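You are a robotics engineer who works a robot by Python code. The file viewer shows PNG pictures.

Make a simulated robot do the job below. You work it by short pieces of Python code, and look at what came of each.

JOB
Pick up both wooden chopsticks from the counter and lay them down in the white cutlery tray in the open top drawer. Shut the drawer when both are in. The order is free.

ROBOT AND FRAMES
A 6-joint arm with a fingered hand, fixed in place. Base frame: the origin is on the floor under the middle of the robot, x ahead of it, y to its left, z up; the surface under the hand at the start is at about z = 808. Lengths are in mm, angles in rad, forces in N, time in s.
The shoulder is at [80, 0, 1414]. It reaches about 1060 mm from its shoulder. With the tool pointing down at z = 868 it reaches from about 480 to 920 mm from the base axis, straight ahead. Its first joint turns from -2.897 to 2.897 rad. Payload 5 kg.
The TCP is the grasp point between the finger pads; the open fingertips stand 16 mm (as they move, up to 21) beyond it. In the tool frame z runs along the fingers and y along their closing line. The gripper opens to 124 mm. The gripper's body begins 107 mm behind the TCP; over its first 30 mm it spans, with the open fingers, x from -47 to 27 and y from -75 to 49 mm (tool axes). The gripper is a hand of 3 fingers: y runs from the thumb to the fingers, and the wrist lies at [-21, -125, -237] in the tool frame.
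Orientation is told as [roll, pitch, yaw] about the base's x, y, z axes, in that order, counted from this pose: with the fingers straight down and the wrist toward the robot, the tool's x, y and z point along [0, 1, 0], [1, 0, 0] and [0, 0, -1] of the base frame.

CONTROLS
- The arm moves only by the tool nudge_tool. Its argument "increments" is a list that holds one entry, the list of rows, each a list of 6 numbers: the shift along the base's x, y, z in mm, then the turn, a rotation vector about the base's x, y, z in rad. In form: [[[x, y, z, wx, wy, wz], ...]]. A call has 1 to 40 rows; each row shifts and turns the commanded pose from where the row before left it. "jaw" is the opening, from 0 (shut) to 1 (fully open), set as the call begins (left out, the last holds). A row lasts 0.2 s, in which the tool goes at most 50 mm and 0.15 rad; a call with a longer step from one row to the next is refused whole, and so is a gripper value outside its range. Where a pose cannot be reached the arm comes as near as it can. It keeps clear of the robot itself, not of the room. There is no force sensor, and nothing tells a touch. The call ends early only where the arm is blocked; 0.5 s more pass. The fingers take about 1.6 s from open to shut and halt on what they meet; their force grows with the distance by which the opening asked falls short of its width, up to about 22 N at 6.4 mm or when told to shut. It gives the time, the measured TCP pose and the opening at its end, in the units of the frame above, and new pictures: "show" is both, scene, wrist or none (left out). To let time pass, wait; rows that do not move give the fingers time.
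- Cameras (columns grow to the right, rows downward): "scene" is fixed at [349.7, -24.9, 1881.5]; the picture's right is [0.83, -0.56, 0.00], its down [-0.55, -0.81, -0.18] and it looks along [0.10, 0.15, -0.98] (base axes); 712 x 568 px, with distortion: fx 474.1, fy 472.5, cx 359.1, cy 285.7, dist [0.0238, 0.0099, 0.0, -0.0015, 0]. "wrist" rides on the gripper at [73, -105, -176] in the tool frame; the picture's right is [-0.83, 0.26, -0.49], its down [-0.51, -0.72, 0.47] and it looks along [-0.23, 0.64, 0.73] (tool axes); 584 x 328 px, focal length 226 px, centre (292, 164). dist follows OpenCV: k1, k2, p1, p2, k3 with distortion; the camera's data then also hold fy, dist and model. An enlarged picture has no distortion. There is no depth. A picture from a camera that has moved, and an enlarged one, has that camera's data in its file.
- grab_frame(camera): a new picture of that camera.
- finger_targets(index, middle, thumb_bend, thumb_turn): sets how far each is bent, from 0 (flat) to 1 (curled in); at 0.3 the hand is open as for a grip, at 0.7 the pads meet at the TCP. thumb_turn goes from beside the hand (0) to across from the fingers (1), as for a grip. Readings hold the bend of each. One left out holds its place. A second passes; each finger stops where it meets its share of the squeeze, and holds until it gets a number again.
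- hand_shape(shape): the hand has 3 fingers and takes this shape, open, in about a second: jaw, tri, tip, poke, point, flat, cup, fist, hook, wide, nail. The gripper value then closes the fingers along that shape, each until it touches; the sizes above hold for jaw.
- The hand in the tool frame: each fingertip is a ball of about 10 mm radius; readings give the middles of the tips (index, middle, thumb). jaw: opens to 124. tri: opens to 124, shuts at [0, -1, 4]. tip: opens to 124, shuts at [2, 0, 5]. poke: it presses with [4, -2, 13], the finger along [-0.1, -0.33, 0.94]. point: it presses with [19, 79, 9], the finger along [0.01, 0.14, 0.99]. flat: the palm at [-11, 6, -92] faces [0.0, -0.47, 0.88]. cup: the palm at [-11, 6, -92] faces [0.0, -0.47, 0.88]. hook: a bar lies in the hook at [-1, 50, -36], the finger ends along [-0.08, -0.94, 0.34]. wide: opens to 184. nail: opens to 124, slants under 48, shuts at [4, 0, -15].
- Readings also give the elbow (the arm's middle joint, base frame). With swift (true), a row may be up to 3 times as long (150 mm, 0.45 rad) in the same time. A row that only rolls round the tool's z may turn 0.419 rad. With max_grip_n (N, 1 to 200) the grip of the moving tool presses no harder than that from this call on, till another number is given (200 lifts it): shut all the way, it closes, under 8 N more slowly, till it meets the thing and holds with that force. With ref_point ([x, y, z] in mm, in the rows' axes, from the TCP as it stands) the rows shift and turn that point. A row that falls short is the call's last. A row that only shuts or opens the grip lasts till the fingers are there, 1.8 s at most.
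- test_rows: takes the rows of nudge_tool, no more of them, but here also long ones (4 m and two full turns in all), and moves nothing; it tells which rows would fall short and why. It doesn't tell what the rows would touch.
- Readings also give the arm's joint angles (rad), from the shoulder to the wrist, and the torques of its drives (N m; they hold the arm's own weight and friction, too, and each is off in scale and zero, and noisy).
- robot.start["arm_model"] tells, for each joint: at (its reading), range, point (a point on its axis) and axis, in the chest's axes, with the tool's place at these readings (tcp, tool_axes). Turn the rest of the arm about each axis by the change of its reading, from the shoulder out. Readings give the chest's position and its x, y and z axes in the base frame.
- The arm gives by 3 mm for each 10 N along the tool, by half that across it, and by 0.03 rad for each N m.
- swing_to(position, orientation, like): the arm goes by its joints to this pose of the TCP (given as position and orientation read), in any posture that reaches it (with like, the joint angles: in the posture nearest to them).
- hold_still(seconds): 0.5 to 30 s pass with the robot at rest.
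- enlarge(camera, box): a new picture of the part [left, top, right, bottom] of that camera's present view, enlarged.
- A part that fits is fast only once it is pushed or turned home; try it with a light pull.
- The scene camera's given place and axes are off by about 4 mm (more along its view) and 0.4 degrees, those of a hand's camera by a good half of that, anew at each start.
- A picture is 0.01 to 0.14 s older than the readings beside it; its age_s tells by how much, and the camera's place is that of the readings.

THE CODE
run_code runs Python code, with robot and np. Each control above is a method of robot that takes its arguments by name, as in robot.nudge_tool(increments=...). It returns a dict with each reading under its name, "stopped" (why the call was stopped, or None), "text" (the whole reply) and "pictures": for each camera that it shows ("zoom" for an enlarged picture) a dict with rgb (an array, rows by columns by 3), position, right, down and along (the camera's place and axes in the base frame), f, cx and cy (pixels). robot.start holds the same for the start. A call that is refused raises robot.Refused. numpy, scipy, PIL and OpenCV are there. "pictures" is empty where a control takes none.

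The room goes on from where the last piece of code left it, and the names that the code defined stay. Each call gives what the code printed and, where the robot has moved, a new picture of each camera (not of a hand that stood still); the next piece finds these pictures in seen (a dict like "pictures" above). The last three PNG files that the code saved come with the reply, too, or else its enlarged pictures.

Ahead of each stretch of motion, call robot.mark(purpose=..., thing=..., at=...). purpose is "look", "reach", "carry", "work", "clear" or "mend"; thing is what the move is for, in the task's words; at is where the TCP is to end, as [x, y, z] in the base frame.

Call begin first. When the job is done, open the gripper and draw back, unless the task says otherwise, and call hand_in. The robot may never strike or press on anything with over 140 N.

Request:
begin()

```text
The code runs in /workdir/runs/start0.
clock: 0.0
position: [375.8, 642.3, 1061.4]
orientation: [0.0, -0.001, 0.002]
grip_width: 123.7
shape: jaw
bend: [0.3, 0.3, 0.3, 0.97]
fingertips: [[8.5, 71.0, 4.2], [-16.0, 72.4, 5.0], [-0.4, -72.0, 2.5]]
joint angles: [-1.302, 0.75, 0.0, 1.382, -0.651, -1.866, 1.021]
joint torques: [-0.35, 28.28, -1.71, 6.12, -1.08, 0.8, -0.11]
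elbow: [163.0, 300.6, 1138.1]
chest position: [0.9, 0.1, 1412.3]
chest axes: [[1.0, 0.0, 0.0], [0.0, 1.0, -0.0001], [0.0, 0.0001, 1.0]]
at 0 s; pictures: scene, wrist
```

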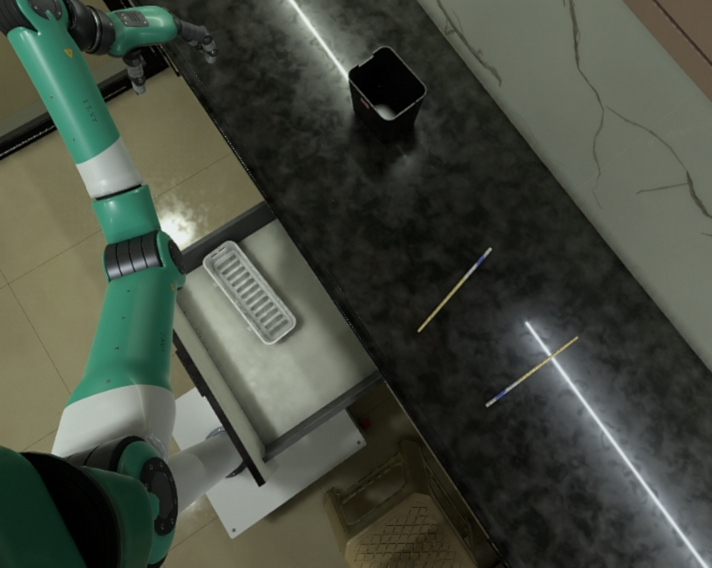

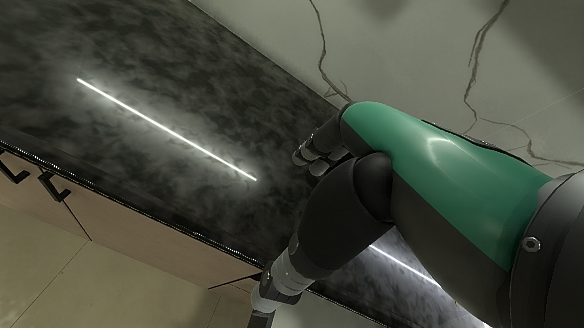

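```python
import json
from PIL import Image
s=robot.start
for k,v in s.items():
    if k!='pictures': print(k, v)
for c,p in s['pictures'].items():
    print(c,{k:v for k,v in p.items() if k!='rgb'})
z1=robot.enlarge(camera='scene',box=[400,230,600,420])
z2=robot.enlarge(camera='scene',box=[150,180,410,500])
for z in (z1,z2):
    p=z['pictures']['zoom']; print({k:v for k,v in p.items() if k!='rgb'},p['rgb'].shape)
```

```text
stopped None
text clock: 0.0
position: [375.8, 642.3, 1061.4]
orientation: [0.0, -0.001, 0.002]
grip_width: 123.7
shape: jaw
bend: [0.3, 0.3, 0.3, 0.97]
fingertips: [[8.5, 71.0, 4.2], [-16.0, 72.4, 5.0], [-0.4, -72.0, 2.5]]
joint angles: [-1.302, 0.75, 0.0, 1.382, -0.651, -1.866, 1.021]
joint torques: [-0.35, 28.28, -1.71, 6.12, -1.08, 0.8, -0.11]
elbow: [163.0, 300.6, 1138.1]
chest position: [0.9, 0.1, 1412.3]
chest axes: [[1.0, 0.0, 0.0], [0.0, 1.0, -0.0001], [0.0, 0.0001, 1.0]]
clock 0.0
position [375.8, 642.3, 1061.4]
orientation [0.0, -0.001, 0.002]
grip_width 123.7
shape jaw
bend [0.3, 0.3, 0.3, 0.97]
fingertips [[8.5, 71.0, 4.2], [-16.0, 72.4, 5.0], [-0.4, -72.0, 2.5]]
joint angles [-1.302, 0.75, 0.0, 1.382, -0.651, -1.866, 1.021]
joint torques [-0.35, 28.28, -1.71, 6.12, -1.08, 0.8, -0.11]
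elbow [163.0, 300.6, 1138.1]
chest position [0.9, 0.1, 1412.3]
chest axes [[1.0, 0.0, 0.0], [0.0, 1.0, -0.0001], [0.0, 0.0001, 1.0]]
arm_model {'at': [-1.30271, 0.75032, 0.0, 1.3823, -0.65153, -1.86576, 1.02119], 'range': [[-2.86234, 2.86234], [-1.15192, 2.16421], [0.0, 0.0], [0.03491, 2.56563], [-2.86234, 2.86234], [-2.00713, 0.95993], [-3.00197, 3.00197]], 'point': [[80.0, -0.1, 106.9], [80.0, -0.1, 0.2], [102.5, 81.8, -90.9], [162.7, 300.7, -276.3], [194.6, 417.2, -247.1], [250.7, 621.4, -113.7], [292.9, 621.4, -169.6]], 'axis': [[0.0, 0.0001, -1.0], [0.9643, -0.2649, 0.0], [0.0, 0.0, 0.0], [0.9643, -0.2649, 0.0], [0.2242, 0.8159, 0.5329], [0.6811, -0.5223, 0.5131], [0.6018, 0.0001, -0.7987]], 'slides': [False, False, False, False, False, False, False], 'tcp': [375.5, 642.7, -351.2], 'tool_axes': [[-0.0001, 1.0, 0.0001], [1.0, 0.0001, -0.0001], [-0.0001, 0.0001, -1.0]]}
scene {'position': array([ 349.7,  -24.9, 1881.5]), 'right': array([ 0.8283, -0.5603,  0.    ]), 'down': array([-0.5508, -0.8143, -0.1832]), 'along': array([ 0.1026,  0.1517, -0.9831]), 'f': 474.1, 'cx': 359.1, 'cy': 285.7, 'fy': 472.5, 'dist': array([ 0.0238,  0.0099,  0.    , -0.0015,  0.    ]), 'model': 'radial', 'age_s': 0.089}
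wrist {'position': array([ 269.9,  716. , 1237.3]), 'right': array([ 0.2609, -0.8304,  0.4924]), 'down': array([-0.7227, -0.5062, -0.4706]), 'along': array([ 0.6399, -0.2331, -0.7322]), 'f': 226.2, 'cx': 292.0, 'cy': 164.0, 'age_s': 0.032}
{'position': array([ 349.7,  -24.9, 1881.5]), 'right': array([ 0.8283, -0.5603,  0.    ]), 'down': array([-0.5508, -0.8143, -0.1832]), 'along': array([ 0.1026,  0.1517, -0.9831]), 'f': 1421.6, 'cx': -64.9, 'cy': 167.5, 'age_s': 0.089} (571, 712, 3)
{'position': array([ 349.7,  -24.9, 1881.5]), 'right': array([ 0.8283, -0.5603,  0.    ]), 'down': array([-0.5508, -0.8143, -0.1832]), 'along': array([ 0.1026,  0.1517, -0.9831]), 'f': 846.2, 'cx': 495.7, 'cy': 189.0, 'age_s': 0.089} (571, 712, 3)
at 0 s; pictures: 002_zoom.png, 003_zoom.png
```

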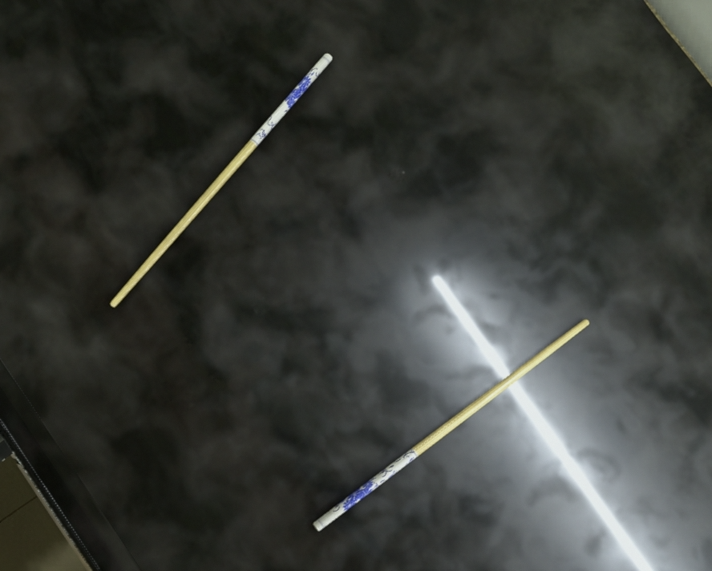

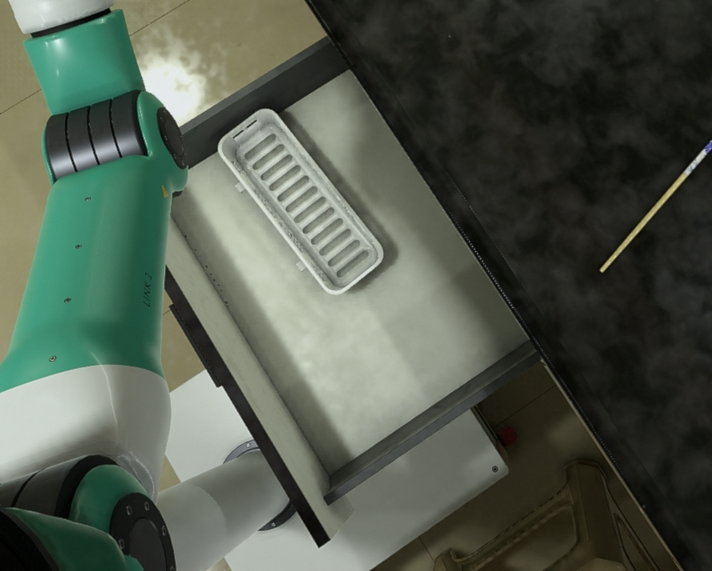

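```python
import cv2
def ray(p,u,v):
    if 'dist' in p and p.get('dist') is not None:
        K=np.array([[p['f'],0,p['cx']],[0,p.get('fy',p['f']),p['cy']],[0,0,1]])
        x,y=cv2.undistortPoints(np.array([[[u,v]]],float),K,np.array(p['dist'],float))[0,0]
    else:
        x=(u-p['cx'])/p['f']; y=(v-p['cy'])/p['f']
    d=np.array(p['along'])+x*np.array(p['right'])+y*np.array(p['down'])
    return np.array(p['position'],float),d/np.linalg.norm(d)
def onz(p,u,v,z):
    o,d=ray(p,u,v); return o+d*(z-o[2])/d[2]
def proj(p,P):
    q=np.array(P,float)-np.array(p['position'])
    x=q@p['right']/(q@p['along']); y=q@p['down']/(q@p['along'])
    if 'dist' in p:
        K=np.array([[p['f'],0,p['cx']],[0,p.get('fy',p['f']),p['cy']],[0,0,1]])
        return cv2.projectPoints(np.array([[x,y,1.]]),np.zeros(3),np.zeros(3),K,np.array(p['dist'],float))[0][0,0]
    return np.array([p['cx']+p['f']*x,p['cy']+p['f']*y])
np.set_printoptions(precision=1,suppress=True)
p1=z1['pictures']['zoom'];p2=z2['pictures']['zoom']
for n,(u,v) in dict(A_thin=(112,305),A_thick=(330,55),B_thick=(316,528),B_thin=(589,321)).items():
    print(n,onz(p1,u,v,812))
for n,(u,v) in dict(edge1=(330,35),edge2=(540,355),edge3=(680,565)).items():
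    print(n,onz(p2,u,v,808))
ps=s['pictures']['scene']
for n,(u,v) in dict(e0=(165,55),bin=(385,110),back1=(425,10),back2=(710,375)).items():
    print(n,onz(ps,u,v,808))
z3=robot.enlarge(camera='scene',box=[190,230,310,355])
z4=robot.enlarge(camera='scene',box=[160,310,300,500])
z5=robot.enlarge(camera='scene',box=[240,350,420,500])
```

```text
A_thin [512.6 -21.5 812. ]
A_thick [765.2  41.9 812. ]
B_thick [ 541.7 -237.8  812. ]
B_thin [ 802.  -231.7  812. ]
edge1 [395.6 438.1 808. ]
edge2 [389.6 -64.3 808. ]
edge3 [ 388.3 -359.9  808. ]
e0 [390.2 899.9 808. ]
bin [762.6 471.1 808. ]
back1 [1005.1  642.1  808. ]
back2 [ 988.1 -456.8  808. ]
at 0 s; pictures: 004_zoom.png, 005_zoom.png, 006_zoom.png
```

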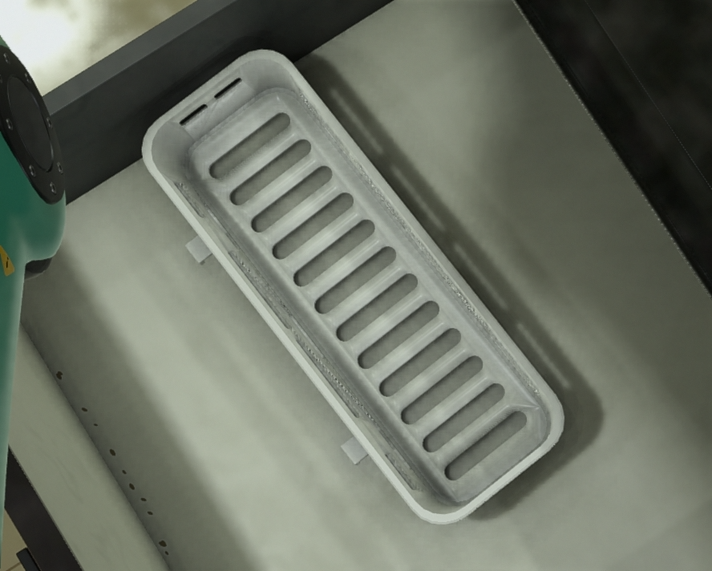

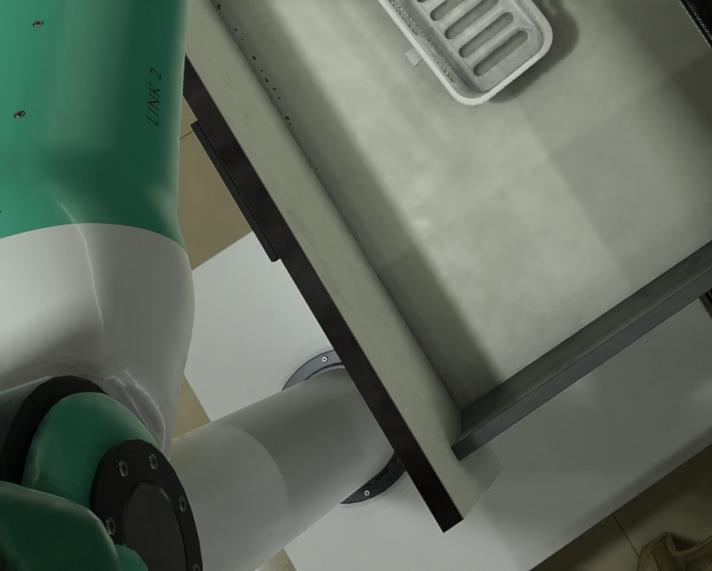

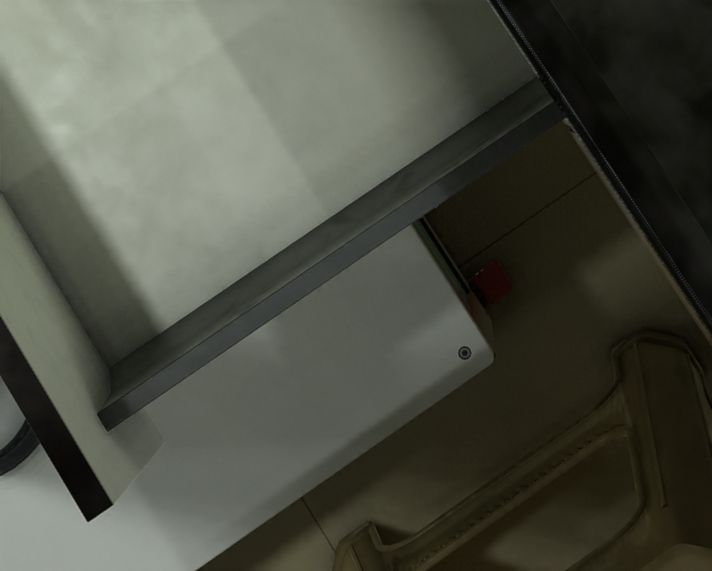

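```python
p3=z3['pictures']['zoom'];p4=z4['pictures']['zoom'];p5=z5['pictures']['zoom']
for zt in (790,770,750):
    print('ztop',zt)
    for n,(p,u,v) in dict(front_top_in=(p4,463,520),front_top_out=(p4,445,532),front_top_out2=(p4,184,92),h1=(p4,192,124),h2=(p4,273,262)).items():
        print(n,onz(p,u,v,zt))
for z in (700,650,600,550): print('front_bot',z,onz(p4,503,470,z), 'floor corner',onz(p4,462,410,z), onz(p5,110,372,z))
for z in (770,750,720,700): print('side top',z,onz(p5,98,412,z),onz(p5,108,430,z),onz(p5,553,100,z),onz(p5,565,116,z))
for z in (740,700,660,620):
    print('tray rim',z,[onz(p3,u,v,z) for u,v in [(135,145),(265,38),(578,425),(435,535)]])
w=robot.enlarge(camera='wrist',box=[0,100,300,328])
```

```text
ztop 790
front_top_in [  52.8 -104.2  790. ]
front_top_out [  37.8 -103.8  790. ]
front_top_out2 [ 40.2 275.7 790. ]
h1 [ 33.1 251.3 790. ]
h2 [ 31.9 129.  790. ]
ztop 770
front_top_in [  47.4 -105.6  770. ]
front_top_out [  32.1 -105.3  770. ]
front_top_out2 [ 34.5 281.2 770. ]
h1 [ 27.3 256.4 770. ]
h2 [ 26.1 131.9 770. ]
ztop 750
front_top_in [  42.  -107.1  750. ]
front_top_out [  26.3 -106.7  750. ]
front_top_out2 [ 28.8 286.7 750. ]
h1 [ 21.5 261.4 750. ]
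h2 [ 20.3 134.7 750. ]
front_bot 700 [ 74.1 -96.9 700. ] floor corner [ 71.3 -40.5 700. ] [ 69.  -42.9 700. ]
front_bot 650 [ 62.4 -99.9 650. ] floor corner [ 59.6 -41.2 650. ] [ 57.1 -43.6 650. ]
front_bot 600 [  50.8 -102.9  600. ] floor corner [ 47.8 -41.8 600. ] [ 45.2 -44.4 600. ]
front_bot 550 [  39.1 -106.   550. ] floor corner [ 36.  -42.5 550. ] [ 33.3 -45.2 550. ]
side top 770 [ 67.9 -56.9 770. ] [ 67.4 -68.7 770. ] [390.3 -58.4 770. ] [390.9 -70.2 770. ]
side top 750 [ 62.8 -57.4 750. ] [ 62.4 -69.4 750. ] [391. -59. 750.] [391.6 -71.1 750. ]
side top 720 [ 55.2 -58.3 720. ] [ 54.7 -70.6 720. ] [392.1 -59.9 720. ] [392.7 -72.3 720. ]
side top 700 [ 50.2 -58.9 700. ] [ 49.7 -71.4 700. ] [392.8 -60.5 700. ] [393.5 -73.1 700. ]
tray rim 740 [array([180.9, 418.8, 740. ]), array([270.5, 430.8, 740. ]), array([297.5, 156. , 740. ]), array([204.1, 149.4, 740. ])]
tray rim 700 [array([174.9, 434.3, 700. ]), array([267.7, 446.8, 700. ]), array([295.7, 162.4, 700. ]), array([199. , 155.5, 700. ])]
tray rim 660 [array([169. , 449.9, 660. ]), array([265. , 462.7, 660. ]), array([293.9, 168.7, 660. ]), array([193.9, 161.6, 660. ])]
tray rim 620 [array([163.1, 465.4, 620. ]), array([262.2, 478.7, 620. ]), array([292. , 175.1, 620. ]), array([188.8, 167.7, 620. ])]
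at 0 s; pictures: 007_zoom.png
```

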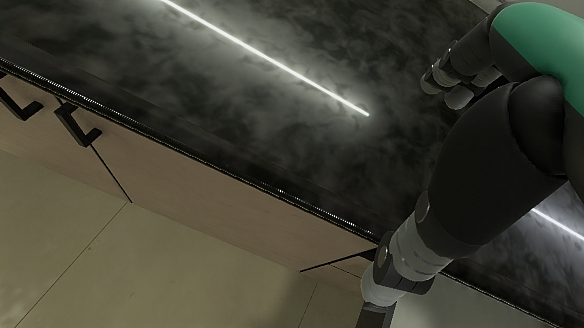

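```python
from scipy.spatial.transform import Rotation as Rot
from scipy.optimize import least_squares
am=s['arm_model']; chest=np.array(s['chest position'])
q0=np.array(am['at']); PT=np.array(am['point']); AX=np.array(am['axis']); RG=np.array(am['range'])
R0=np.array([[0,1,0],[1,0,0],[0,0,-1.]]).T
def Rof(o): return Rot.from_euler('xyz',o).as_matrix()@R0
def oof(R): return Rot.from_matrix(R@R0.T).as_euler('xyz')
def fk(q):
    R=np.eye(3);t=np.zeros(3);pts=[]
    for i in range(7):
        pts.append(R@PT[i]+t+chest)
        if i==2: continue
        Ri=Rot.from_rotvec(AX[i]/np.linalg.norm(AX[i])*(q[i]-q0[i])).as_matrix()
        t=R@(PT[i]-Ri@PT[i])+t; R=R@Ri
    return R@np.array(am['tcp'])+t+chest, R@np.array(am['tool_axes']).T, np.array(pts)
idx=[0,1,3,4,5,6]
def ik(P,R,qi):
    def f(x):
        q=np.zeros(7);q[idx]=x
        p,r,_=fk(q)
        return np.r_[p-P,300*Rot.from_matrix(r@R.T).as_rotvec()]
    r=least_squares(f,np.clip(np.array(qi)[idx],RG[idx,0]+1e-3,RG[idx,1]-1e-3),bounds=(RG[idx,0],RG[idx,1]))
    q=np.zeros(7);q[idx]=r.x
    return q,np.linalg.norm(r.fun)
def path(poses,qi,n=10,verbose=True):
    q=np.array(qi,float); P,R,_=fk(q)
    for P1,o1 in poses:
        R1=Rof(o1); rv=Rot.from_matrix(R1@R.T).as_rotvec(); worst=0
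        for k in range(1,n+1):
            q,e=ik(P+(np.array(P1)-P)*k/n,Rot.from_rotvec(rv*k/n).as_matrix()@R,q); worst=max(worst,e)
        P=np.array(P1,float);R=R1
        if verbose: print(P1,np.round(o1,2).tolist(),'q',np.round(q,2).tolist(),'err %.1f'%worst,'elbow',fk(q)[2][3],'wrist',fk(q)[2][5])
    return q
for ya,yb in ((104,91),(-76,-89)):
    print('---')
    path([([640,10,900],[0,0,np.radians(ya)]),([640,10,825],[0,0,np.radians(ya)]),([235,300,900],[0,0,.09]),([235,300,680],[0,0,.09]),([235,300,900],[0,0,.09]),([660,-235,900],[0,0,np.radians(yb)]),([660,-235,825],[0,0,np.radians(yb)])],q0)
# counter edge triangulation
pw=w['pictures']['zoom']
def plane(p,a,b):
    o,d1=ray(p,*a);_,d2=ray(p,*b);n=np.cross(d1,d2);return o,n/np.linalg.norm(n)
o,n=plane(pw,(0,62),(372,245))
for uv in [(330,35),(540,355)]:
    oo,d=ray(p2,*uv); print('edge',oo+d*((o-oo)@n)/(d@n))
for z in (0,100,200,300): print('col',z,onz(p4,335,430,z),onz(p4,330,350,z))
```

```text
---
[640, 10, 900] [0.0, 0.0, 1.82] q [0.17, 0.56, 0.0, 1.26, 0.66, -2.01, -1.75] err 6.4 elbow [ 330.3  -43.1 1081.3] wrist [ 691.4 -105.3 1133.7]
[640, 10, 825] [0.0, 0.0, 1.82] q [0.17, 0.55, 0.0, 1.09, 0.61, -1.87, -1.87] err 1.7 elbow [ 326.4  -42.7 1078.3] wrist [ 690.8 -105.9 1062.6]
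[235, 300, 900] [0.0, 0.0, 0.09] q [-1.45, -0.28, 0.0, 2.33, -0.66, -1.83, 1.12] err 0.0 elbow [  72.1  -74.7 1002.5] wrist [ 112.6  267.6 1137.5]
[235, 300, 680] [0.0, 0.0, 0.09] q [-1.45, -0.31, 0.0, 1.75, -0.65, -1.34, 1.48] err 0.0 elbow [  70.4  -89.5 1005.5] wrist [112.6 267.6 917.5]
[235, 300, 900] [0.0, 0.0, 0.09] q [-1.45, -0.28, 0.0, 2.33, -0.66, -1.83, 1.12] err 0.0 elbow [  72.1  -74.7 1002.5] wrist [ 112.6  267.6 1137.5]
[660, -235, 900] [0.0, 0.0, 1.59] q [0.54, 0.83, 0.0, 0.79, 0.58, -1.93, -2.0] err 0.0 elbow [ 366.1 -170.1 1160.6] wrist [ 683.4 -359.3 1137.6]
[660, -235, 825] [0.0, 0.0, 1.59] q [0.54, 0.93, 0.0, 0.38, 0.54, -1.67, -2.17] err 0.0 elbow [ 386.9 -182.6 1196.3] wrist [ 683.5 -359.3 1062.6]
---
[640, 10, 900] [0.0, 0.0, -1.33] q [-0.24, 0.32, 0.0, 1.65, -0.69, -1.88, 1.32] err 10.2 elbow [ 244.9   40.6 1031.4] wrist [ 589.2  126.  1137.5]
[640, 10, 825] [0.0, 0.0, -1.33] q [-0.24, 0.29, 0.0, 1.49, -0.66, -1.73, 1.44] err 0.0 elbow [ 231.6   37.3 1025.6] wrist [ 589.1  126.  1062.5]
[235, 300, 900] [0.0, 0.0, 0.09] q [-1.45, -0.28, 0.0, 2.33, -0.66, -1.83, 1.12] err 0.0 elbow [  72.1  -74.7 1002.5] wrist [ 112.6  267.6 1137.5]
[235, 300, 680] [0.0, 0.0, 0.09] q [-1.45, -0.31, 0.0, 1.75, -0.65, -1.34, 1.48] err 0.0 elbow [  70.4  -89.5 1005.5] wrist [112.6 267.6 917.5]
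[235, 300, 900] [0.0, 0.0, 0.09] q [-1.45, -0.28, 0.0, 2.33, -0.66, -1.83, 1.12] err 0.0 elbow [  72.1  -74.7 1002.5] wrist [ 112.6  267.6 1137.5]
[660, -235, 900] [0.0, 0.0, -1.55] q [0.2, 0.42, 0.0, 1.49, -0.64, -1.72, 1.19] err 0.0 elbow [ 283.6  -40.4 1050.5] wrist [ 636.5 -110.6 1137.5]
[660, -235, 825] [0.0, 0.0, -1.55] q [0.2, 0.4, 0.0, 1.33, -0.63, -1.57, 1.31] err 0.0 elbow [ 273.9  -38.5 1045. ] wrist [ 636.5 -110.6 1062.5]
edge [399.2 474.3 723.9]
edge [393.8 -68.4 694.8]
col 0 [-238.6   19.3    0. ] [-193.7  106.     0. ]
col 100 [-207.4   16.9  100. ] [-164.9   99.1  100. ]
col 200 [-176.1   14.6  200. ] [-136.    92.1  200. ]
col 300 [-144.8   12.2  300. ] [-107.1   85.1  300. ]
at 0 s; pictures: none, as the robot has not moved
```

```python
from scipy.interpolate import PchipInterpolator
cur=dict(s)
def plan(wps,vmax=42,wmax=0.12,start=None,nmin=2,ease=True):
    """wps: list of (pos, rpy). Smooth rows through the waypoints."""
    st=start or (cur['position'],cur['orientation'])
    P=np.array([st[0]]+[w[0] for w in wps],float)
    Rs=[Rof(st[1])]+[Rof(w[1]) for w in wps]
    rv=np.array([Rot.from_matrix(r@Rs[0].T).as_rotvec() for r in Rs])
    seg=np.maximum(np.linalg.norm(np.diff(P,axis=0),axis=1)/vmax,np.linalg.norm(np.diff(rv,axis=0),axis=1)/wmax)
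    t=np.r_[0,np.cumsum(np.maximum(seg,1e-3))]
    f=PchipInterpolator(t,np.c_[P,rv])
    n=max(nmin,int(np.ceil(t[-1])))
    while True:
        v=np.ones(n)
        if ease and n>=4:
            k=min(3,n//2)
            ramp=(np.arange(k)+0.7)/(k+0.7)
            v[:k]=ramp; v[-k:]=np.minimum(v[-k:],ramp[::-1])
        tt=np.r_[0,np.cumsum(v)]/v.sum()*t[-1]
        X=f(tt); rows=[]
        for a,b in zip(X[:-1],X[1:]):
            dr=(Rot.from_rotvec(b[3:])*Rot.from_rotvec(a[3:]).inv()).as_rotvec()
            rows.append([float(x) for x in np.r_[b[:3]-a[:3],dr]])
        r=np.array(rows)
        if np.linalg.norm(r[:,:3],axis=1).max()<=min(49,vmax*1.15) and np.linalg.norm(r[:,3:],axis=1).max()<=min(.148,wmax*1.2): return rows
        n+=1
def show(r):
    for k in ('clock','position','orientation','grip_width','shape','bend','fingertips','joint angles','joint torques','stopped'):
        print(k,r.get(k))
def go(rows,**kw):
    global cur
    cur=robot.nudge_tool(increments=[rows],**kw); show(cur); return cur
for z in (950,1000,1050): print(z,[onz(ps,u,v,z) for u,v in [(349,70),(385,46),(427,91),(392,121)]])
A0=onz(p1,112,305,811);A1=onz(p1,330,55,812)
dA=(A1-A0)/np.linalg.norm(A1-A0); gA=A1-dA*118; yawA=np.arctan2(dA[1],dA[0])-np.pi/2
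print(gA,yawA,np.linalg.norm(A1-A0))
rows=plan([([470,360,960],[0,0,-0.6]),([gA[0],gA[1],890],[0,0,yawA])])
print(len(rows)); print(robot.test_rows(increments=[rows])['text'])
```

```text
950 [array([696.9, 526.9, 950. ]), array([794.6, 530.9, 950. ]), array([808.2, 391.3, 950. ]), array([705.8, 376.1, 950. ])]
1000 [array([ 678.2,  497.3, 1000. ]), array([ 770.7,  501. , 1000. ]), array([ 783.6,  369. , 1000. ]), array([ 686.7,  354.6, 1000. ])]
1050 [array([ 659.6,  467.7, 1050. ]), array([ 746.8,  471.2, 1050. ]), array([ 759. ,  346.7, 1050. ]), array([ 667.6,  333.1, 1050. ])]
[650.7  13.2 811.5] -1.3249178584411407 260.2976053246913
19
would fall short: row 8 (row 8: joint 5 at its end (1 is at the shoulder); short by 34.0 mm and 0.07 rad; another posture of the arm reaches the last pose)
fingertips at the last pose, as now bent (base frame): [[676.0, -53.0, 887.0], [652.0, -60.0, 886.0], [633.0, 83.0, 889.0]]
at 0 s; pictures: scene, wrist
```

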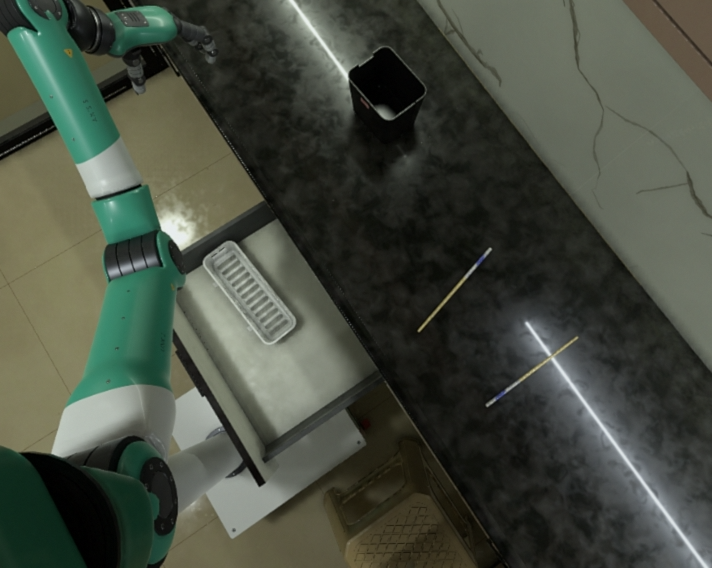

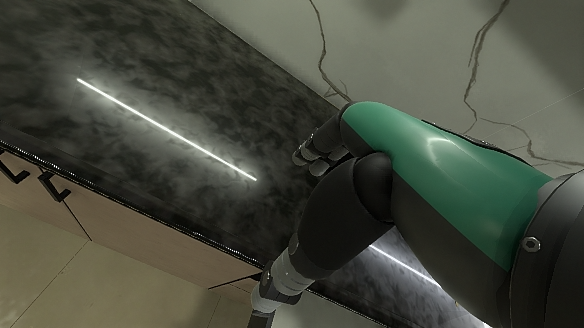

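```python
def sim(rows,q=None,start=None,verbose=False):
    q=np.array(cur['joint angles'] if q is None else q,float)
    st=start or (cur['position'],cur['orientation'])
    P=np.array(st[0],float);R=Rof(st[1]); mm=9;worst=0;Q=[]
    for r in rows:
        P=P+r[:3];R=Rot.from_rotvec(r[3:]).as_matrix()@R
        q,e=ik(P,R,q); m=np.minimum(q-RG[:,0],RG[:,1]-q)[idx]; mm=min(mm,m.min());worst=max(worst,e);Q.append(q)
        if verbose: print(P,np.round(oof(R),2).tolist(),np.round(q,2).tolist(),'%.1f'%e)
    print('rows',len(rows),'min margin %.3f'%mm,'worst err %.1f'%worst)
    return q
for mid in ([480,330,930,-0.3],[500,330,920,-0.35],[520,330,930,-0.3]):
    rows=plan([(mid[:3],[0,0,mid[3]]),([gA[0],gA[1],880],[0,0,yawA])])
    sim(rows,verbose=mid[0]==500)
```

```text
rows 21 min margin 0.130 worst err 0.0
[ 378.1  635.9 1057.4] [0.0, -0.0, 0.0] [-1.3, 0.73, 0.0, 1.41, -0.65, -1.87, 1.01] 0.0
[ 383.7  620.3 1047.7] [0.0, -0.0, -0.0] [-1.28, 0.69, 0.0, 1.46, -0.65, -1.87, 1.0] 0.0
[ 392.7  595.6 1032.7] [0.0, -0.0, -0.01] [-1.26, 0.63, 0.0, 1.52, -0.65, -1.87, 0.98] 0.0
[ 405.5  561.4 1012.9] [0.0, -0.0, -0.03] [-1.22, 0.55, 0.0, 1.61, -0.64, -1.86, 0.97] 0.0
[418.7 527.1 994.2] [0.0, -0.0, -0.07] [-1.18, 0.48, 0.0, 1.67, -0.64, -1.85, 0.97] 0.0
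[432.3 492.6 976.8] [0.0, -0.0, -0.11] [-1.14, 0.41, 0.0, 1.73, -0.63, -1.84, 0.97] 0.0
[446.3 457.9 961. ] [0.0, -0.0, -0.15] [-1.09, 0.35, 0.0, 1.77, -0.63, -1.83, 0.98] 0.0
[460.6 423.  947. ] [0.0, -0.0, -0.2] [-1.04, 0.3, 0.0, 1.81, -0.63, -1.82, 0.99] 0.0
[475.2 387.9 934.9] [0.0, -0.0, -0.26] [-0.98, 0.25, 0.0, 1.84, -0.62, -1.8, 0.99] 0.0
[490.2 352.7 925.1] [0.0, -0.0, -0.31] [-0.92, 0.22, 0.0, 1.87, -0.62, -1.79, 1.0] 0.0
[505.5 317.3 917.5] [-0.0, 0.0, -0.37] [-0.85, 0.18, 0.0, 1.89, -0.62, -1.78, 1.0] 0.0
[521.3 281.7 910.6] [-0.0, 0.0, -0.44] [-0.78, 0.16, 0.0, 1.9, -0.62, -1.77, 1.01] 0.0
[537.5 245.9 904. ] [-0.0, 0.0, -0.53] [-0.71, 0.15, 0.0, 1.9, -0.62, -1.76, 1.03] 0.0
[554.1 209.9 897.8] [-0.0, 0.0, -0.63] [-0.64, 0.15, 0.0, 1.88, -0.62, -1.76, 1.06] 0.0
[571.2 173.8 892.3] [-0.0, 0.0, -0.74] [-0.56, 0.16, 0.0, 1.85, -0.63, -1.77, 1.1] 0.0
[588.7 137.4 887.7] [-0.0, 0.0, -0.86] [-0.49, 0.18, 0.0, 1.81, -0.64, -1.78, 1.14] 0.0
[606.6 100.8 884. ] [-0.0, 0.0, -0.99] [-0.41, 0.21, 0.0, 1.76, -0.65, -1.79, 1.2] 0.0
[624.9  64.1 881.4] [-0.0, 0.0, -1.13] [-0.34, 0.26, 0.0, 1.69, -0.66, -1.81, 1.26] 0.0
[638.5  37.2 880.3] [-0.0, 0.0, -1.23] [-0.29, 0.29, 0.0, 1.63, -0.67, -1.82, 1.31] 0.0
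[647.1  20.2 880. ] [-0.0, 0.0, -1.3] [-0.26, 0.32, 0.0, 1.59, -0.67, -1.83, 1.35] 0.0
[650.7  13.2 880. ] [0.0, 0.0, -1.32] [-0.24, 0.34, 0.0, 1.57, -0.67, -1.84, 1.36] 0.0
rows 21 min margin 0.140 worst err 0.0
rows 22 min margin 0.141 worst err 0.0
at 0 s; pictures: none, as the robot has not moved
```

```python
rows=plan([([500,330,925],[0,0,-0.35]),([gA[0],gA[1],875],[0,0,yawA])])
t=robot.test_rows(increments=[rows])['text'];print(t)
if 'short' not in t.split('\n')[0] or 'no row' in t:
    robot.mark(purpose='reach',thing='first wooden chopstick',at=[float(gA[0]),float(gA[1]),812.])
    r=robot.hand_shape(shape='nail'); show(r)
    go(rows,jaw=0.16)
```

```text
every row is in reach
fingertips at the last pose, as now bent (base frame): [[676.0, -53.0, 872.0], [652.0, -60.0, 871.0], [633.0, 84.0, 874.0]]
clock 0.9
position [375.8, 642.3, 1061.5]
orientation [0.0, -0.001, 0.002]
grip_width 119.0
shape nail
bend [0.32, 0.9, 0.3, 0.97]
fingertips [[1.2, 66.7, 3.2], [-13.4, -4.0, -51.2], [-0.4, -72.0, 2.5]]
joint angles [-1.302, 0.75, 0.0, 1.382, -0.651, -1.866, 1.021]
joint torques [-0.04, 27.94, -1.51, 6.58, -1.04, 0.82, -0.1]
stopped None
clock 5.4
position [651.8, 12.3, 876.2]
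orientation [0.0, 0.004, -1.328]
grip_width 20.7
shape nail
bend [0.72, 0.93, 0.5, 1.0]
fingertips [[5.1, 19.9, -15.4], [-12.0, -3.4, -56.6], [3.2, -20.2, -16.2]]
joint angles [-0.241, 0.335, 0.0, 1.555, -0.67, -1.826, 1.372]
joint torques [0.88, 19.63, -2.14, 6.7, -1.23, 0.32, -0.2]
stopped None
at 5 s; pictures: scene, wrist
```

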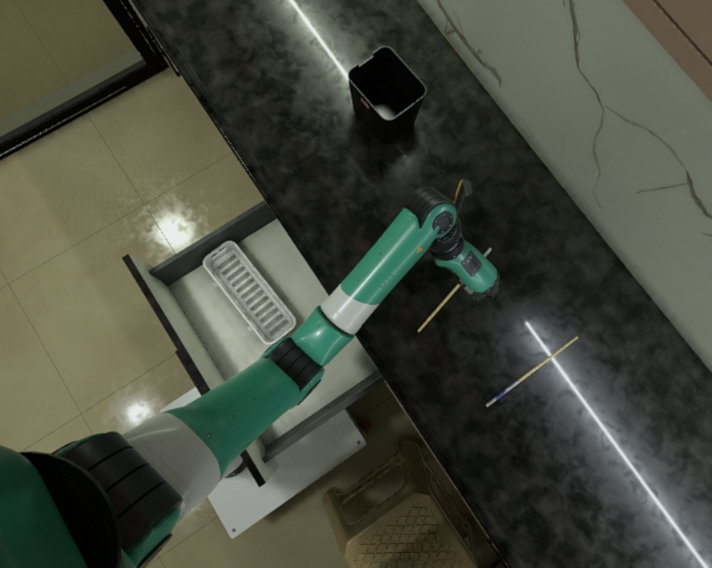

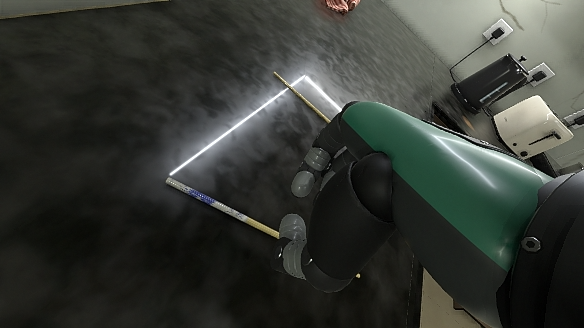

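```python
wa=robot.enlarge(camera='wrist',box=[155,160,335,270])
wb=robot.enlarge(camera='wrist',box=[300,235,400,300])
wc=robot.enlarge(camera='wrist',box=[255,55,355,130])
for z in (wa,wb,wc):
    p=z['pictures']['zoom']; print({k:v for k,v in p.items() if k!='rgb'},p['rgb'].shape)
```

```text
{'position': array([ 695.4,  131.1, 1051.2]), 'right': array([-0.7, -0.5,  0.5]), 'down': array([-0.7,  0.6, -0.5]), 'along': array([-0.1, -0.7, -0.7]), 'f': 674.5, 'cx': 432.1, 'cy': 11.9, 'age_s': 0.032} (328, 584, 3)
{'position': array([ 695.4,  131.1, 1051.2]), 'right': array([-0.7, -0.5,  0.5]), 'down': array([-0.7,  0.6, -0.5]), 'along': array([-0.1, -0.7, -0.7]), 'f': 1141.5, 'cx': -0.7, 'cy': -358.3, 'age_s': 0.032} (328, 584, 3)
{'position': array([ 695.4,  131.1, 1051.2]), 'right': array([-0.7, -0.5,  0.5]), 'down': array([-0.7,  0.6, -0.5]), 'along': array([-0.1, -0.7, -0.7]), 'f': 989.3, 'cx': 235.1, 'cy': 476.7, 'age_s': 0.032} (328, 584, 3)
at 5 s; pictures: 014_zoom.png, 015_zoom.png, 016_zoom.png
```

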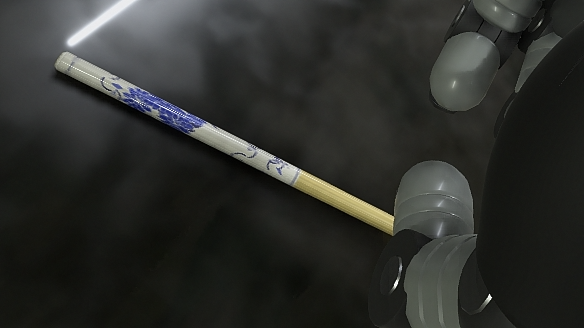

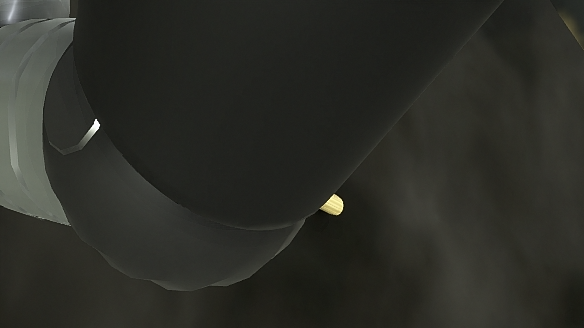

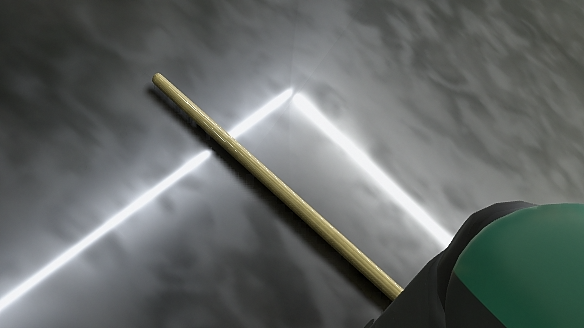

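```python
def tri(*obs):
    A=np.zeros((3,3));b=np.zeros(3);L=[]
    for p,u,v in obs:
        o,d=ray(p,u,v);M=np.eye(3)-np.outer(d,d);A+=M;b+=M@o;L.append((o,M))
    X=np.linalg.solve(A,b); return X,[round(float(np.linalg.norm(M@(X-o))),1) for o,M in L]
pa,pb,pc=[z['pictures']['zoom'] for z in (wa,wb,wc)]
print('A thick',tri((p1,329,56),(pa,58,61)))
print('A band',tri((p1,254,143),(pa,296,178)))
print('A thin',tri((p1,112,305),(pb,340,208)))
print('B thin',tri((p1,588,322),(pc,155,77)))
for z in (808,811,814):
    print(z,onz(pa,58,61,z+.7),onz(pa,296,178,z+.4),onz(pa,390,224,z),onz(pb,340,208,z-.7),onz(pc,155,77,z-.7),onz(pc,395,292,z))
print(onz(p1,254,143,812))
zz=robot.enlarge(camera='scene',box=[110,240,290,420])
```

```text
A thick (array([763.8,  42. , 810.3]), [0.9, 0.9])
A band (array([674.1,  19.2, 812.6]), [0.6, 0.6])
A thin (array([512.8, -21.8, 812.1]), [0.5, 0.5])
B thin (array([ 802.2, -232.5,  809. ]), [0.0, 0.0])
808 [763.3  41.7 808.7] [673.2  17.7 808.4] [632.6   6.6 808. ] [509.4 -25.3 807.3] [ 802.9 -235.   807.3] [ 666.1 -238.3  808. ]
811 [762.4  42.9 811.7] [673.5  19.1 811.4] [633.3   8.1 811. ] [511.7 -23.4 810.3] [ 801.6 -230.5  810.3] [ 666.4 -233.8  811. ]
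814 [761.6  44.  814.7] [673.8  20.5 814.4] [634.1   9.6 814. ] [513.9 -21.5 813.3] [ 800.2 -226.   813.3] [ 666.8 -229.2  814. ]
[674.8  18.8 812. ]
at 5 s; pictures: 017_zoom.png
```

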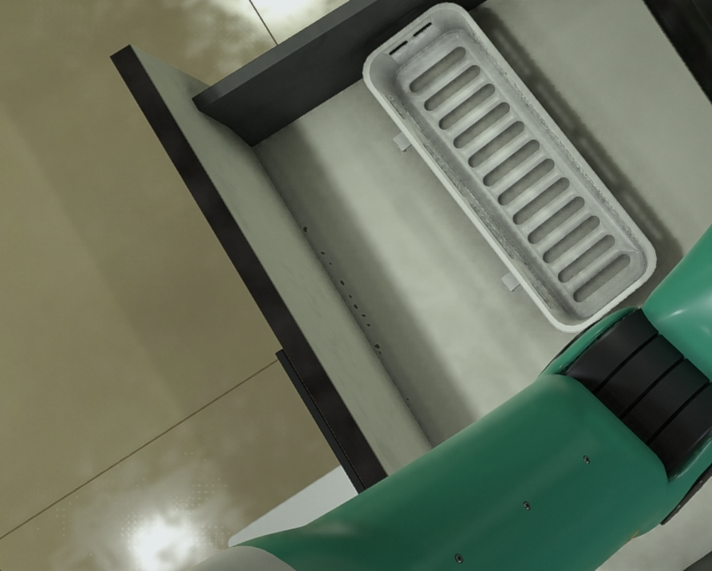

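```python
A0=np.array([512.3,-22.5,811]);A1=np.array([763,42.5,812.]);dA=(A1-A0)/np.linalg.norm(A1-A0)
gA=A1-dA*118; yawA=np.arctan2(dA[1],dA[0])-np.pi/2
def tipmid(r=None):
    r=r or cur; f=np.array(r['fingertips']); return (f[0]+f[2])/2
def tipsbase(r=None):
    r=r or cur; return np.array(r['position'])+np.array(r['fingertips'])@Rof(r['orientation']).T
off=Rof([0,0,yawA])@tipmid()
tA=np.array([gA[0]-off[0],gA[1]-off[1],810.])
print(tA,yawA)
rows=plan([(tA,[0,0,yawA])],vmax=20)
go(rows)
print(tipsbase())
w1=robot.enlarge(camera='wrist',box=[230,150,370,260])
```

```text
[644.8  11.7 810. ] -1.3171083877182297
clock 7.1
position [643.5, 12.5, 811.1]
orientation [-0.002, 0.002, -1.319]
grip_width 20.7
shape nail
bend [0.72, 0.93, 0.5, 1.0]
fingertips [[5.1, 19.9, -15.4], [-12.0, -3.4, -56.6], [3.2, -20.2, -16.2]]
joint angles [-0.246, 0.295, 0.0, 1.436, -0.651, -1.698, 1.468]
joint torques [0.52, 17.95, -1.58, 7.31, -1.32, 0.42, -0.1]
stopped None
[[653.4  -5.5 826.4]
 [631.2  12.7 867.7]
 [641.6  32.8 827.3]]
at 7 s; pictures: scene, wrist, 019_zoom.png
```

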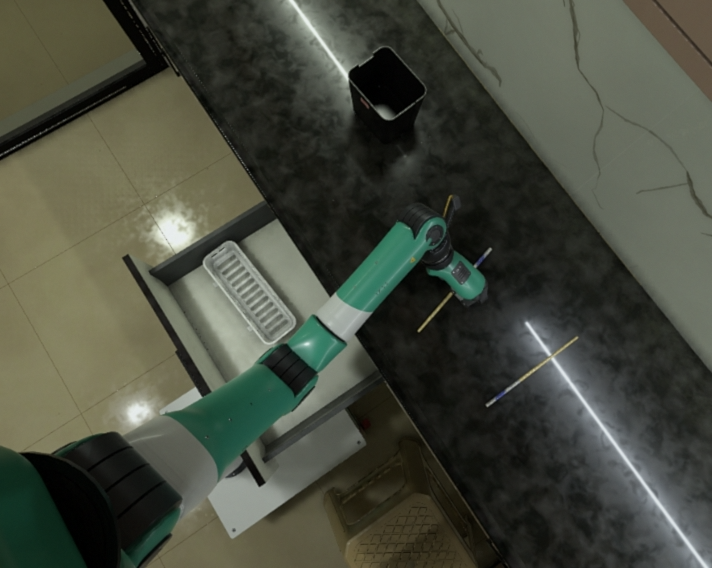

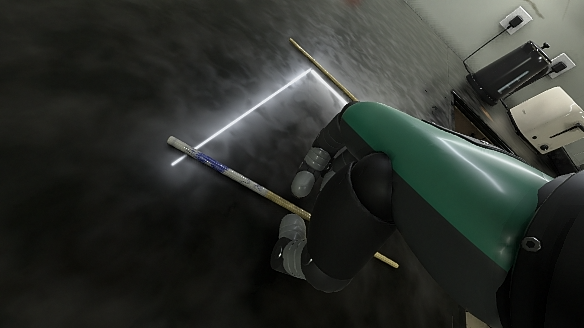

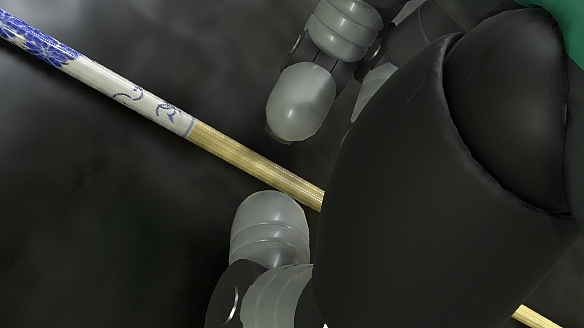

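```python
pq=w1['pictures']['zoom']
print(onz(pq,191,129,811.5),onz(pq,315,198,811.3),onz(pq,540,322,811))
go([[0.3,-0.3,-4,0,0,0],[0.3,-0.3,-4,0,0,0],[0,0,-2,0,0,0]])
print(tipsbase())
w1=robot.enlarge(camera='wrist',box=[250,160,350,240])
```

```text
[674.   18.1 811.5] [628.8   6.2 811.3] [533.1 -19.4 811. ]
clock 8.0
position [643.9, 13.1, 803.0]
orientation [0.001, 0.0, -1.321]
grip_width 21.8
shape nail
bend [0.73, 0.93, 0.5, 1.0]
fingertips [[5.1, 19.9, -15.4], [-12.0, -3.4, -56.6], [3.2, -20.2, -16.2]]
joint angles [-0.244, 0.293, 0.0, 1.415, -0.651, -1.677, 1.484]
joint torques [-0.43, 16.7, -1.83, 5.09, -0.61, 0.13, -0.27]
stopped None
[[653.7  -4.9 818.4]
 [631.4  13.4 859.6]
 [642.   33.5 819.2]]
at 8 s; pictures: scene, wrist, 022_zoom.png
```

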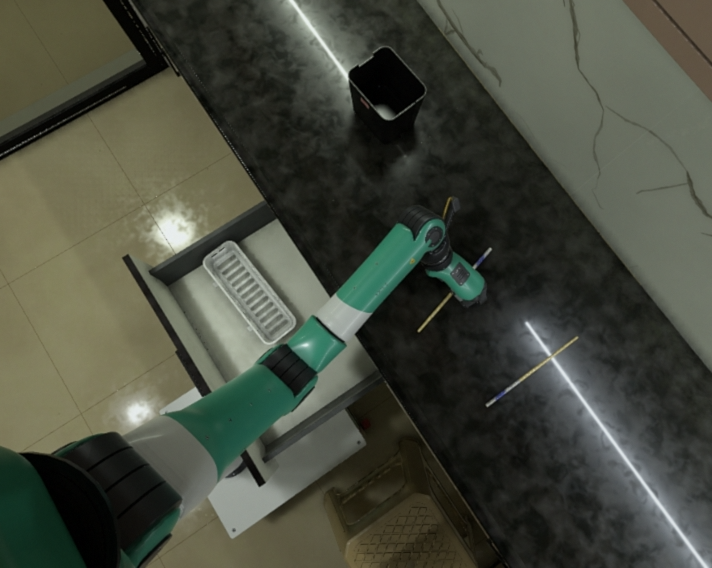

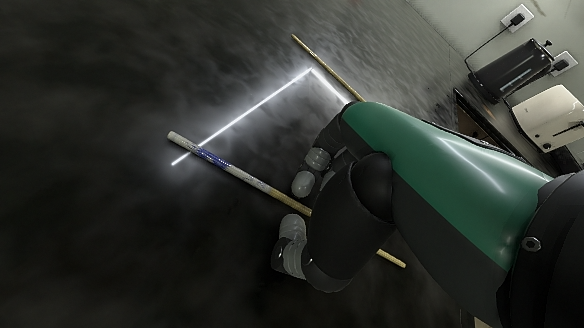

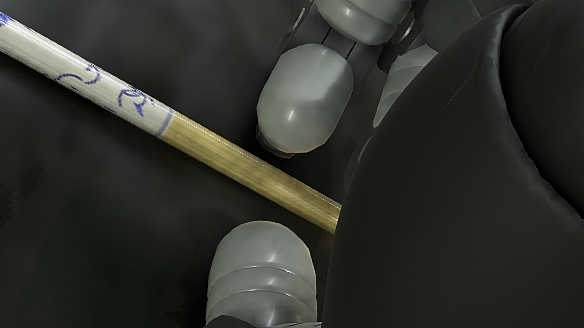

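```python
go([[0,0,0,0,0,0]],jaw=0,max_grip_n=5)
w1=robot.enlarge(camera='wrist',box=[250,160,350,240])
if cur['grip_width']<12:
    robot.mark(purpose='carry',thing='first wooden chopstick',at=[235,300,680])
    go([[0,0,8,0,0,0]]*5)
    w2=robot.enlarge(camera='wrist',box=[250,160,350,240])
```

```text
clock 8.7
position [645.1, 12.5, 802.2]
orientation [0.003, -0.002, -1.321]
grip_width 10.2
shape nail
bend [0.74, 0.93, 0.5, 1.0]
fingertips [[5.7, 13.7, -14.9], [-12.0, -3.4, -56.6], [3.6, -15.1, -16.9]]
joint angles [-0.244, 0.293, 0.0, 1.415, -0.653, -1.676, 1.484]
joint torques [-1.46, 15.68, -1.71, 4.45, 0.0, 0.08, -0.35]
stopped None
clock 10.3
position [644.3, 13.1, 839.7]
orientation [0.0, 0.0, -1.318]
grip_width 0.0
shape nail
bend [0.75, 0.99, 0.52, 1.0]
fingertips [[6.3, 9.0, -13.1], [-12.5, -2.9, -68.6], [3.3, -12.4, -17.8]]
joint angles [-0.244, 0.302, 0.0, 1.506, -0.658, -1.754, 1.422]
joint torques [0.2, 19.51, -1.9, 7.34, -1.35, 0.25, -0.18]
stopped None
at 10 s; pictures: scene, wrist, 025_zoom.png, 027_zoom.png
```

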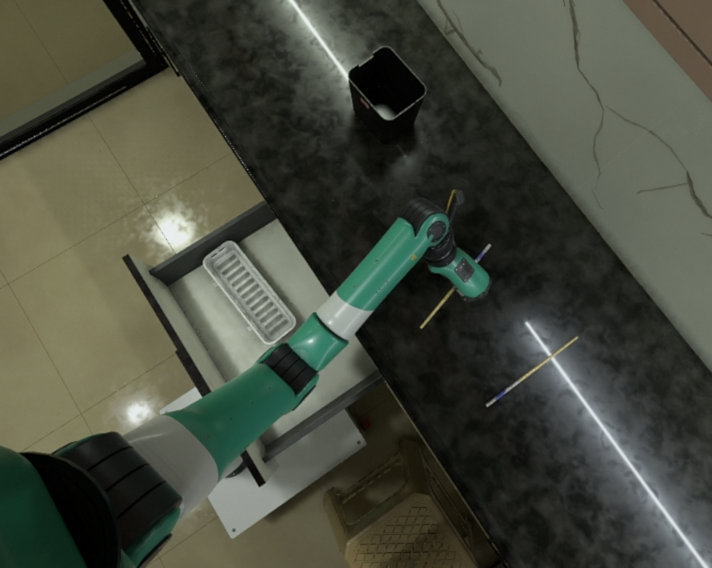

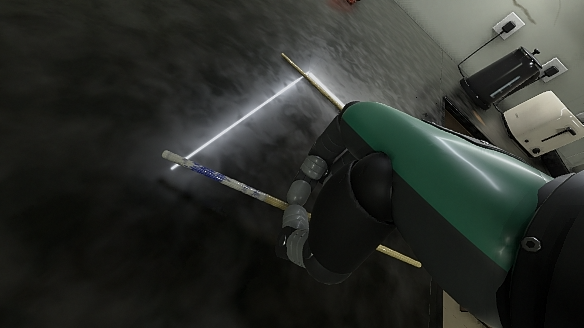

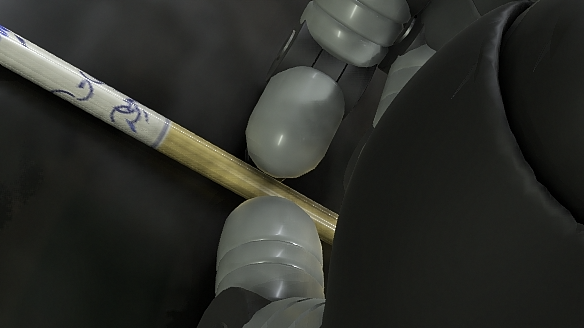

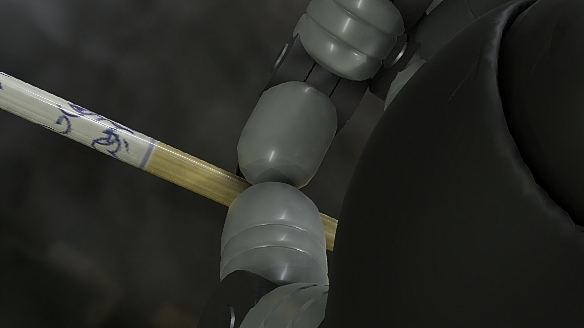

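```python
sa=robot.enlarge(camera='scene',box=[405,230,515,340])
wa=robot.enlarge(camera='wrist',box=[150,130,330,240])
wb=robot.enlarge(camera='wrist',box=[350,225,450,285])
```

```text
at 10 s; pictures: 029_zoom.png, 030_zoom.png, 031_zoom.png
```

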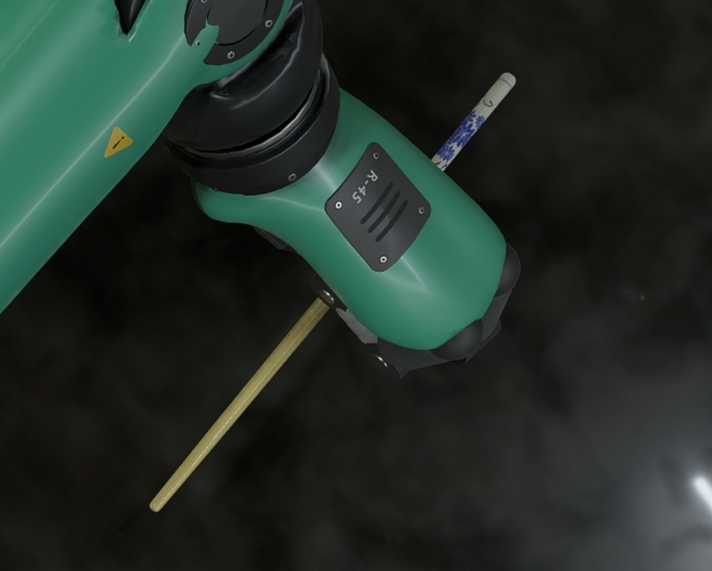

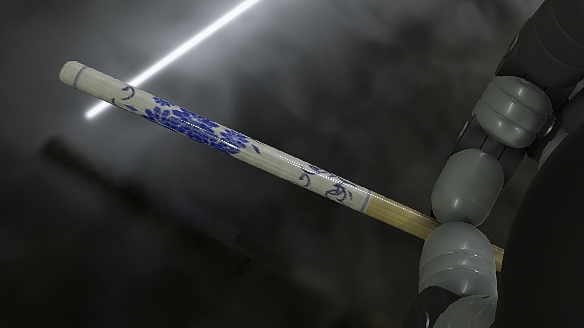

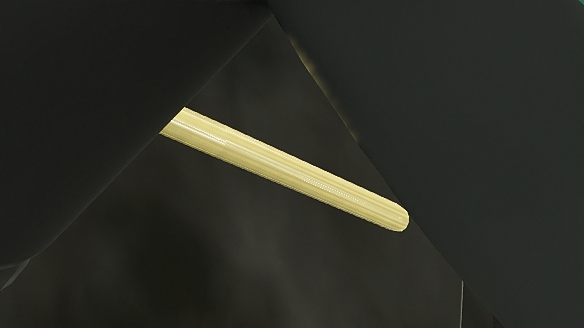

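```python
pS,pa,pb=[z['pictures']['zoom'] for z in (sa,wa,wb)]
def totool(X,r=None):
    r=r or cur; return Rof(r['orientation']).T@(np.array(X)-np.array(r['position']))
Ek,e1=tri((pS,511,76),(pa,62,71)); En,e2=tri((pS,154,509),(pb,406,220))
print(Ek,e1,En,e2,np.linalg.norm(Ek-En))
tk,tn=totool(Ek),totool(En); print(tk,tn,'at x=4:',tn+(tk-tn)*(4-tn[0])/(tk[0]-tn[0]))
```

```text
[762.5  49.  827.5] [0.2, 0.2] [513.6 -19.5 867. ] [0.4, 0.4] 261.23697397195184
[123.5  -5.2  12.2] [-134.7   -1.2  -27.3] at x=4: [ 4.  -3.3 -6.1]
at 10 s; pictures: none, as the robot has not moved
```

```python
def align(dtool,dbase,yaw):
    R=Rof([0,0,yaw]); a=R@(dtool/np.linalg.norm(dtool)); b=np.array(dbase,float)/np.linalg.norm(dbase)
    v=np.cross(a,b); ang=np.arctan2(np.linalg.norm(v),a@b)
    return Rot.from_rotvec(v/np.linalg.norm(v)*ang).as_matrix()@R
dT=np.array([-0.089,0.996,0])
RT=align(tk-tn,dT,0.1); oT=oof(RT); print(np.round(oT,3).tolist())
rows=plan([([590,55,880],[0.02,0,-1.12]),([320,245,875],[0.11,0,-0.2]),([235,300,815],oT)],vmax=30,wmax=0.09)
sim(rows)
t=robot.test_rows(increments=[rows])['text'];print(t)
if t.startswith('every row'):
    go(rows)
```

```text
[0.152, 0.0, 0.074]
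rows 20 min margin 0.191 worst err 0.0
every row is in reach
fingertips at the last pose, as now bent (base frame): [[243.0, 304.0, 830.0], [233.0, 277.0, 880.0], [223.0, 299.0, 832.0]]
clock 14.8
position [235.4, 298.1, 814.8]
orientation [0.149, -0.002, 0.074]
grip_width 0.0
shape nail
bend [0.75, 1.0, 0.52, 1.0]
fingertips [[6.3, 9.0, -13.1], [-11.9, -2.8, -68.7], [3.3, -12.4, -17.8]]
joint angles [-1.424, -0.419, 0.0, 2.169, -0.602, -1.468, 1.374]
joint torques [-0.04, -0.02, -1.66, 7.26, -1.18, 0.75, -0.17]
stopped None
at 15 s; pictures: scene, wrist
```

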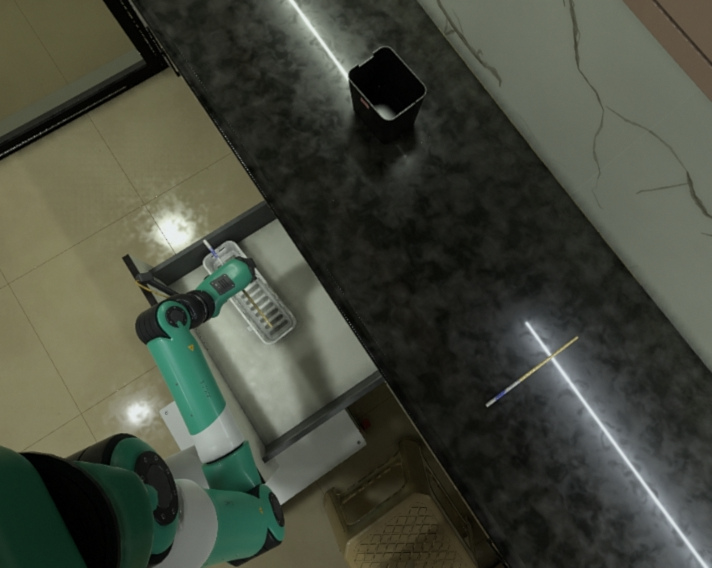

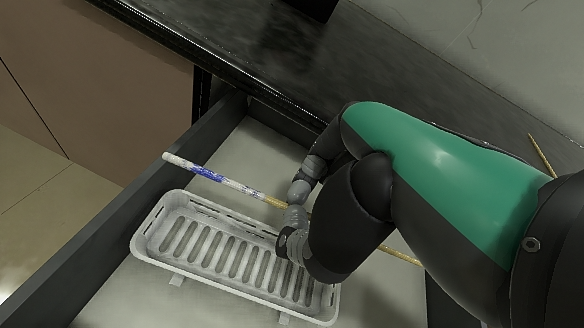

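```python
ta=robot.enlarge(camera='wrist',box=[120,180,250,290])
tb=robot.enlarge(camera='wrist',box=[230,240,360,328])
tc=robot.enlarge(camera='wrist',box=[150,50,330,170])
hover1=dict(cur)
```

```text
at 15 s; pictures: 035_zoom.png, 036_zoom.png, 037_zoom.png
```

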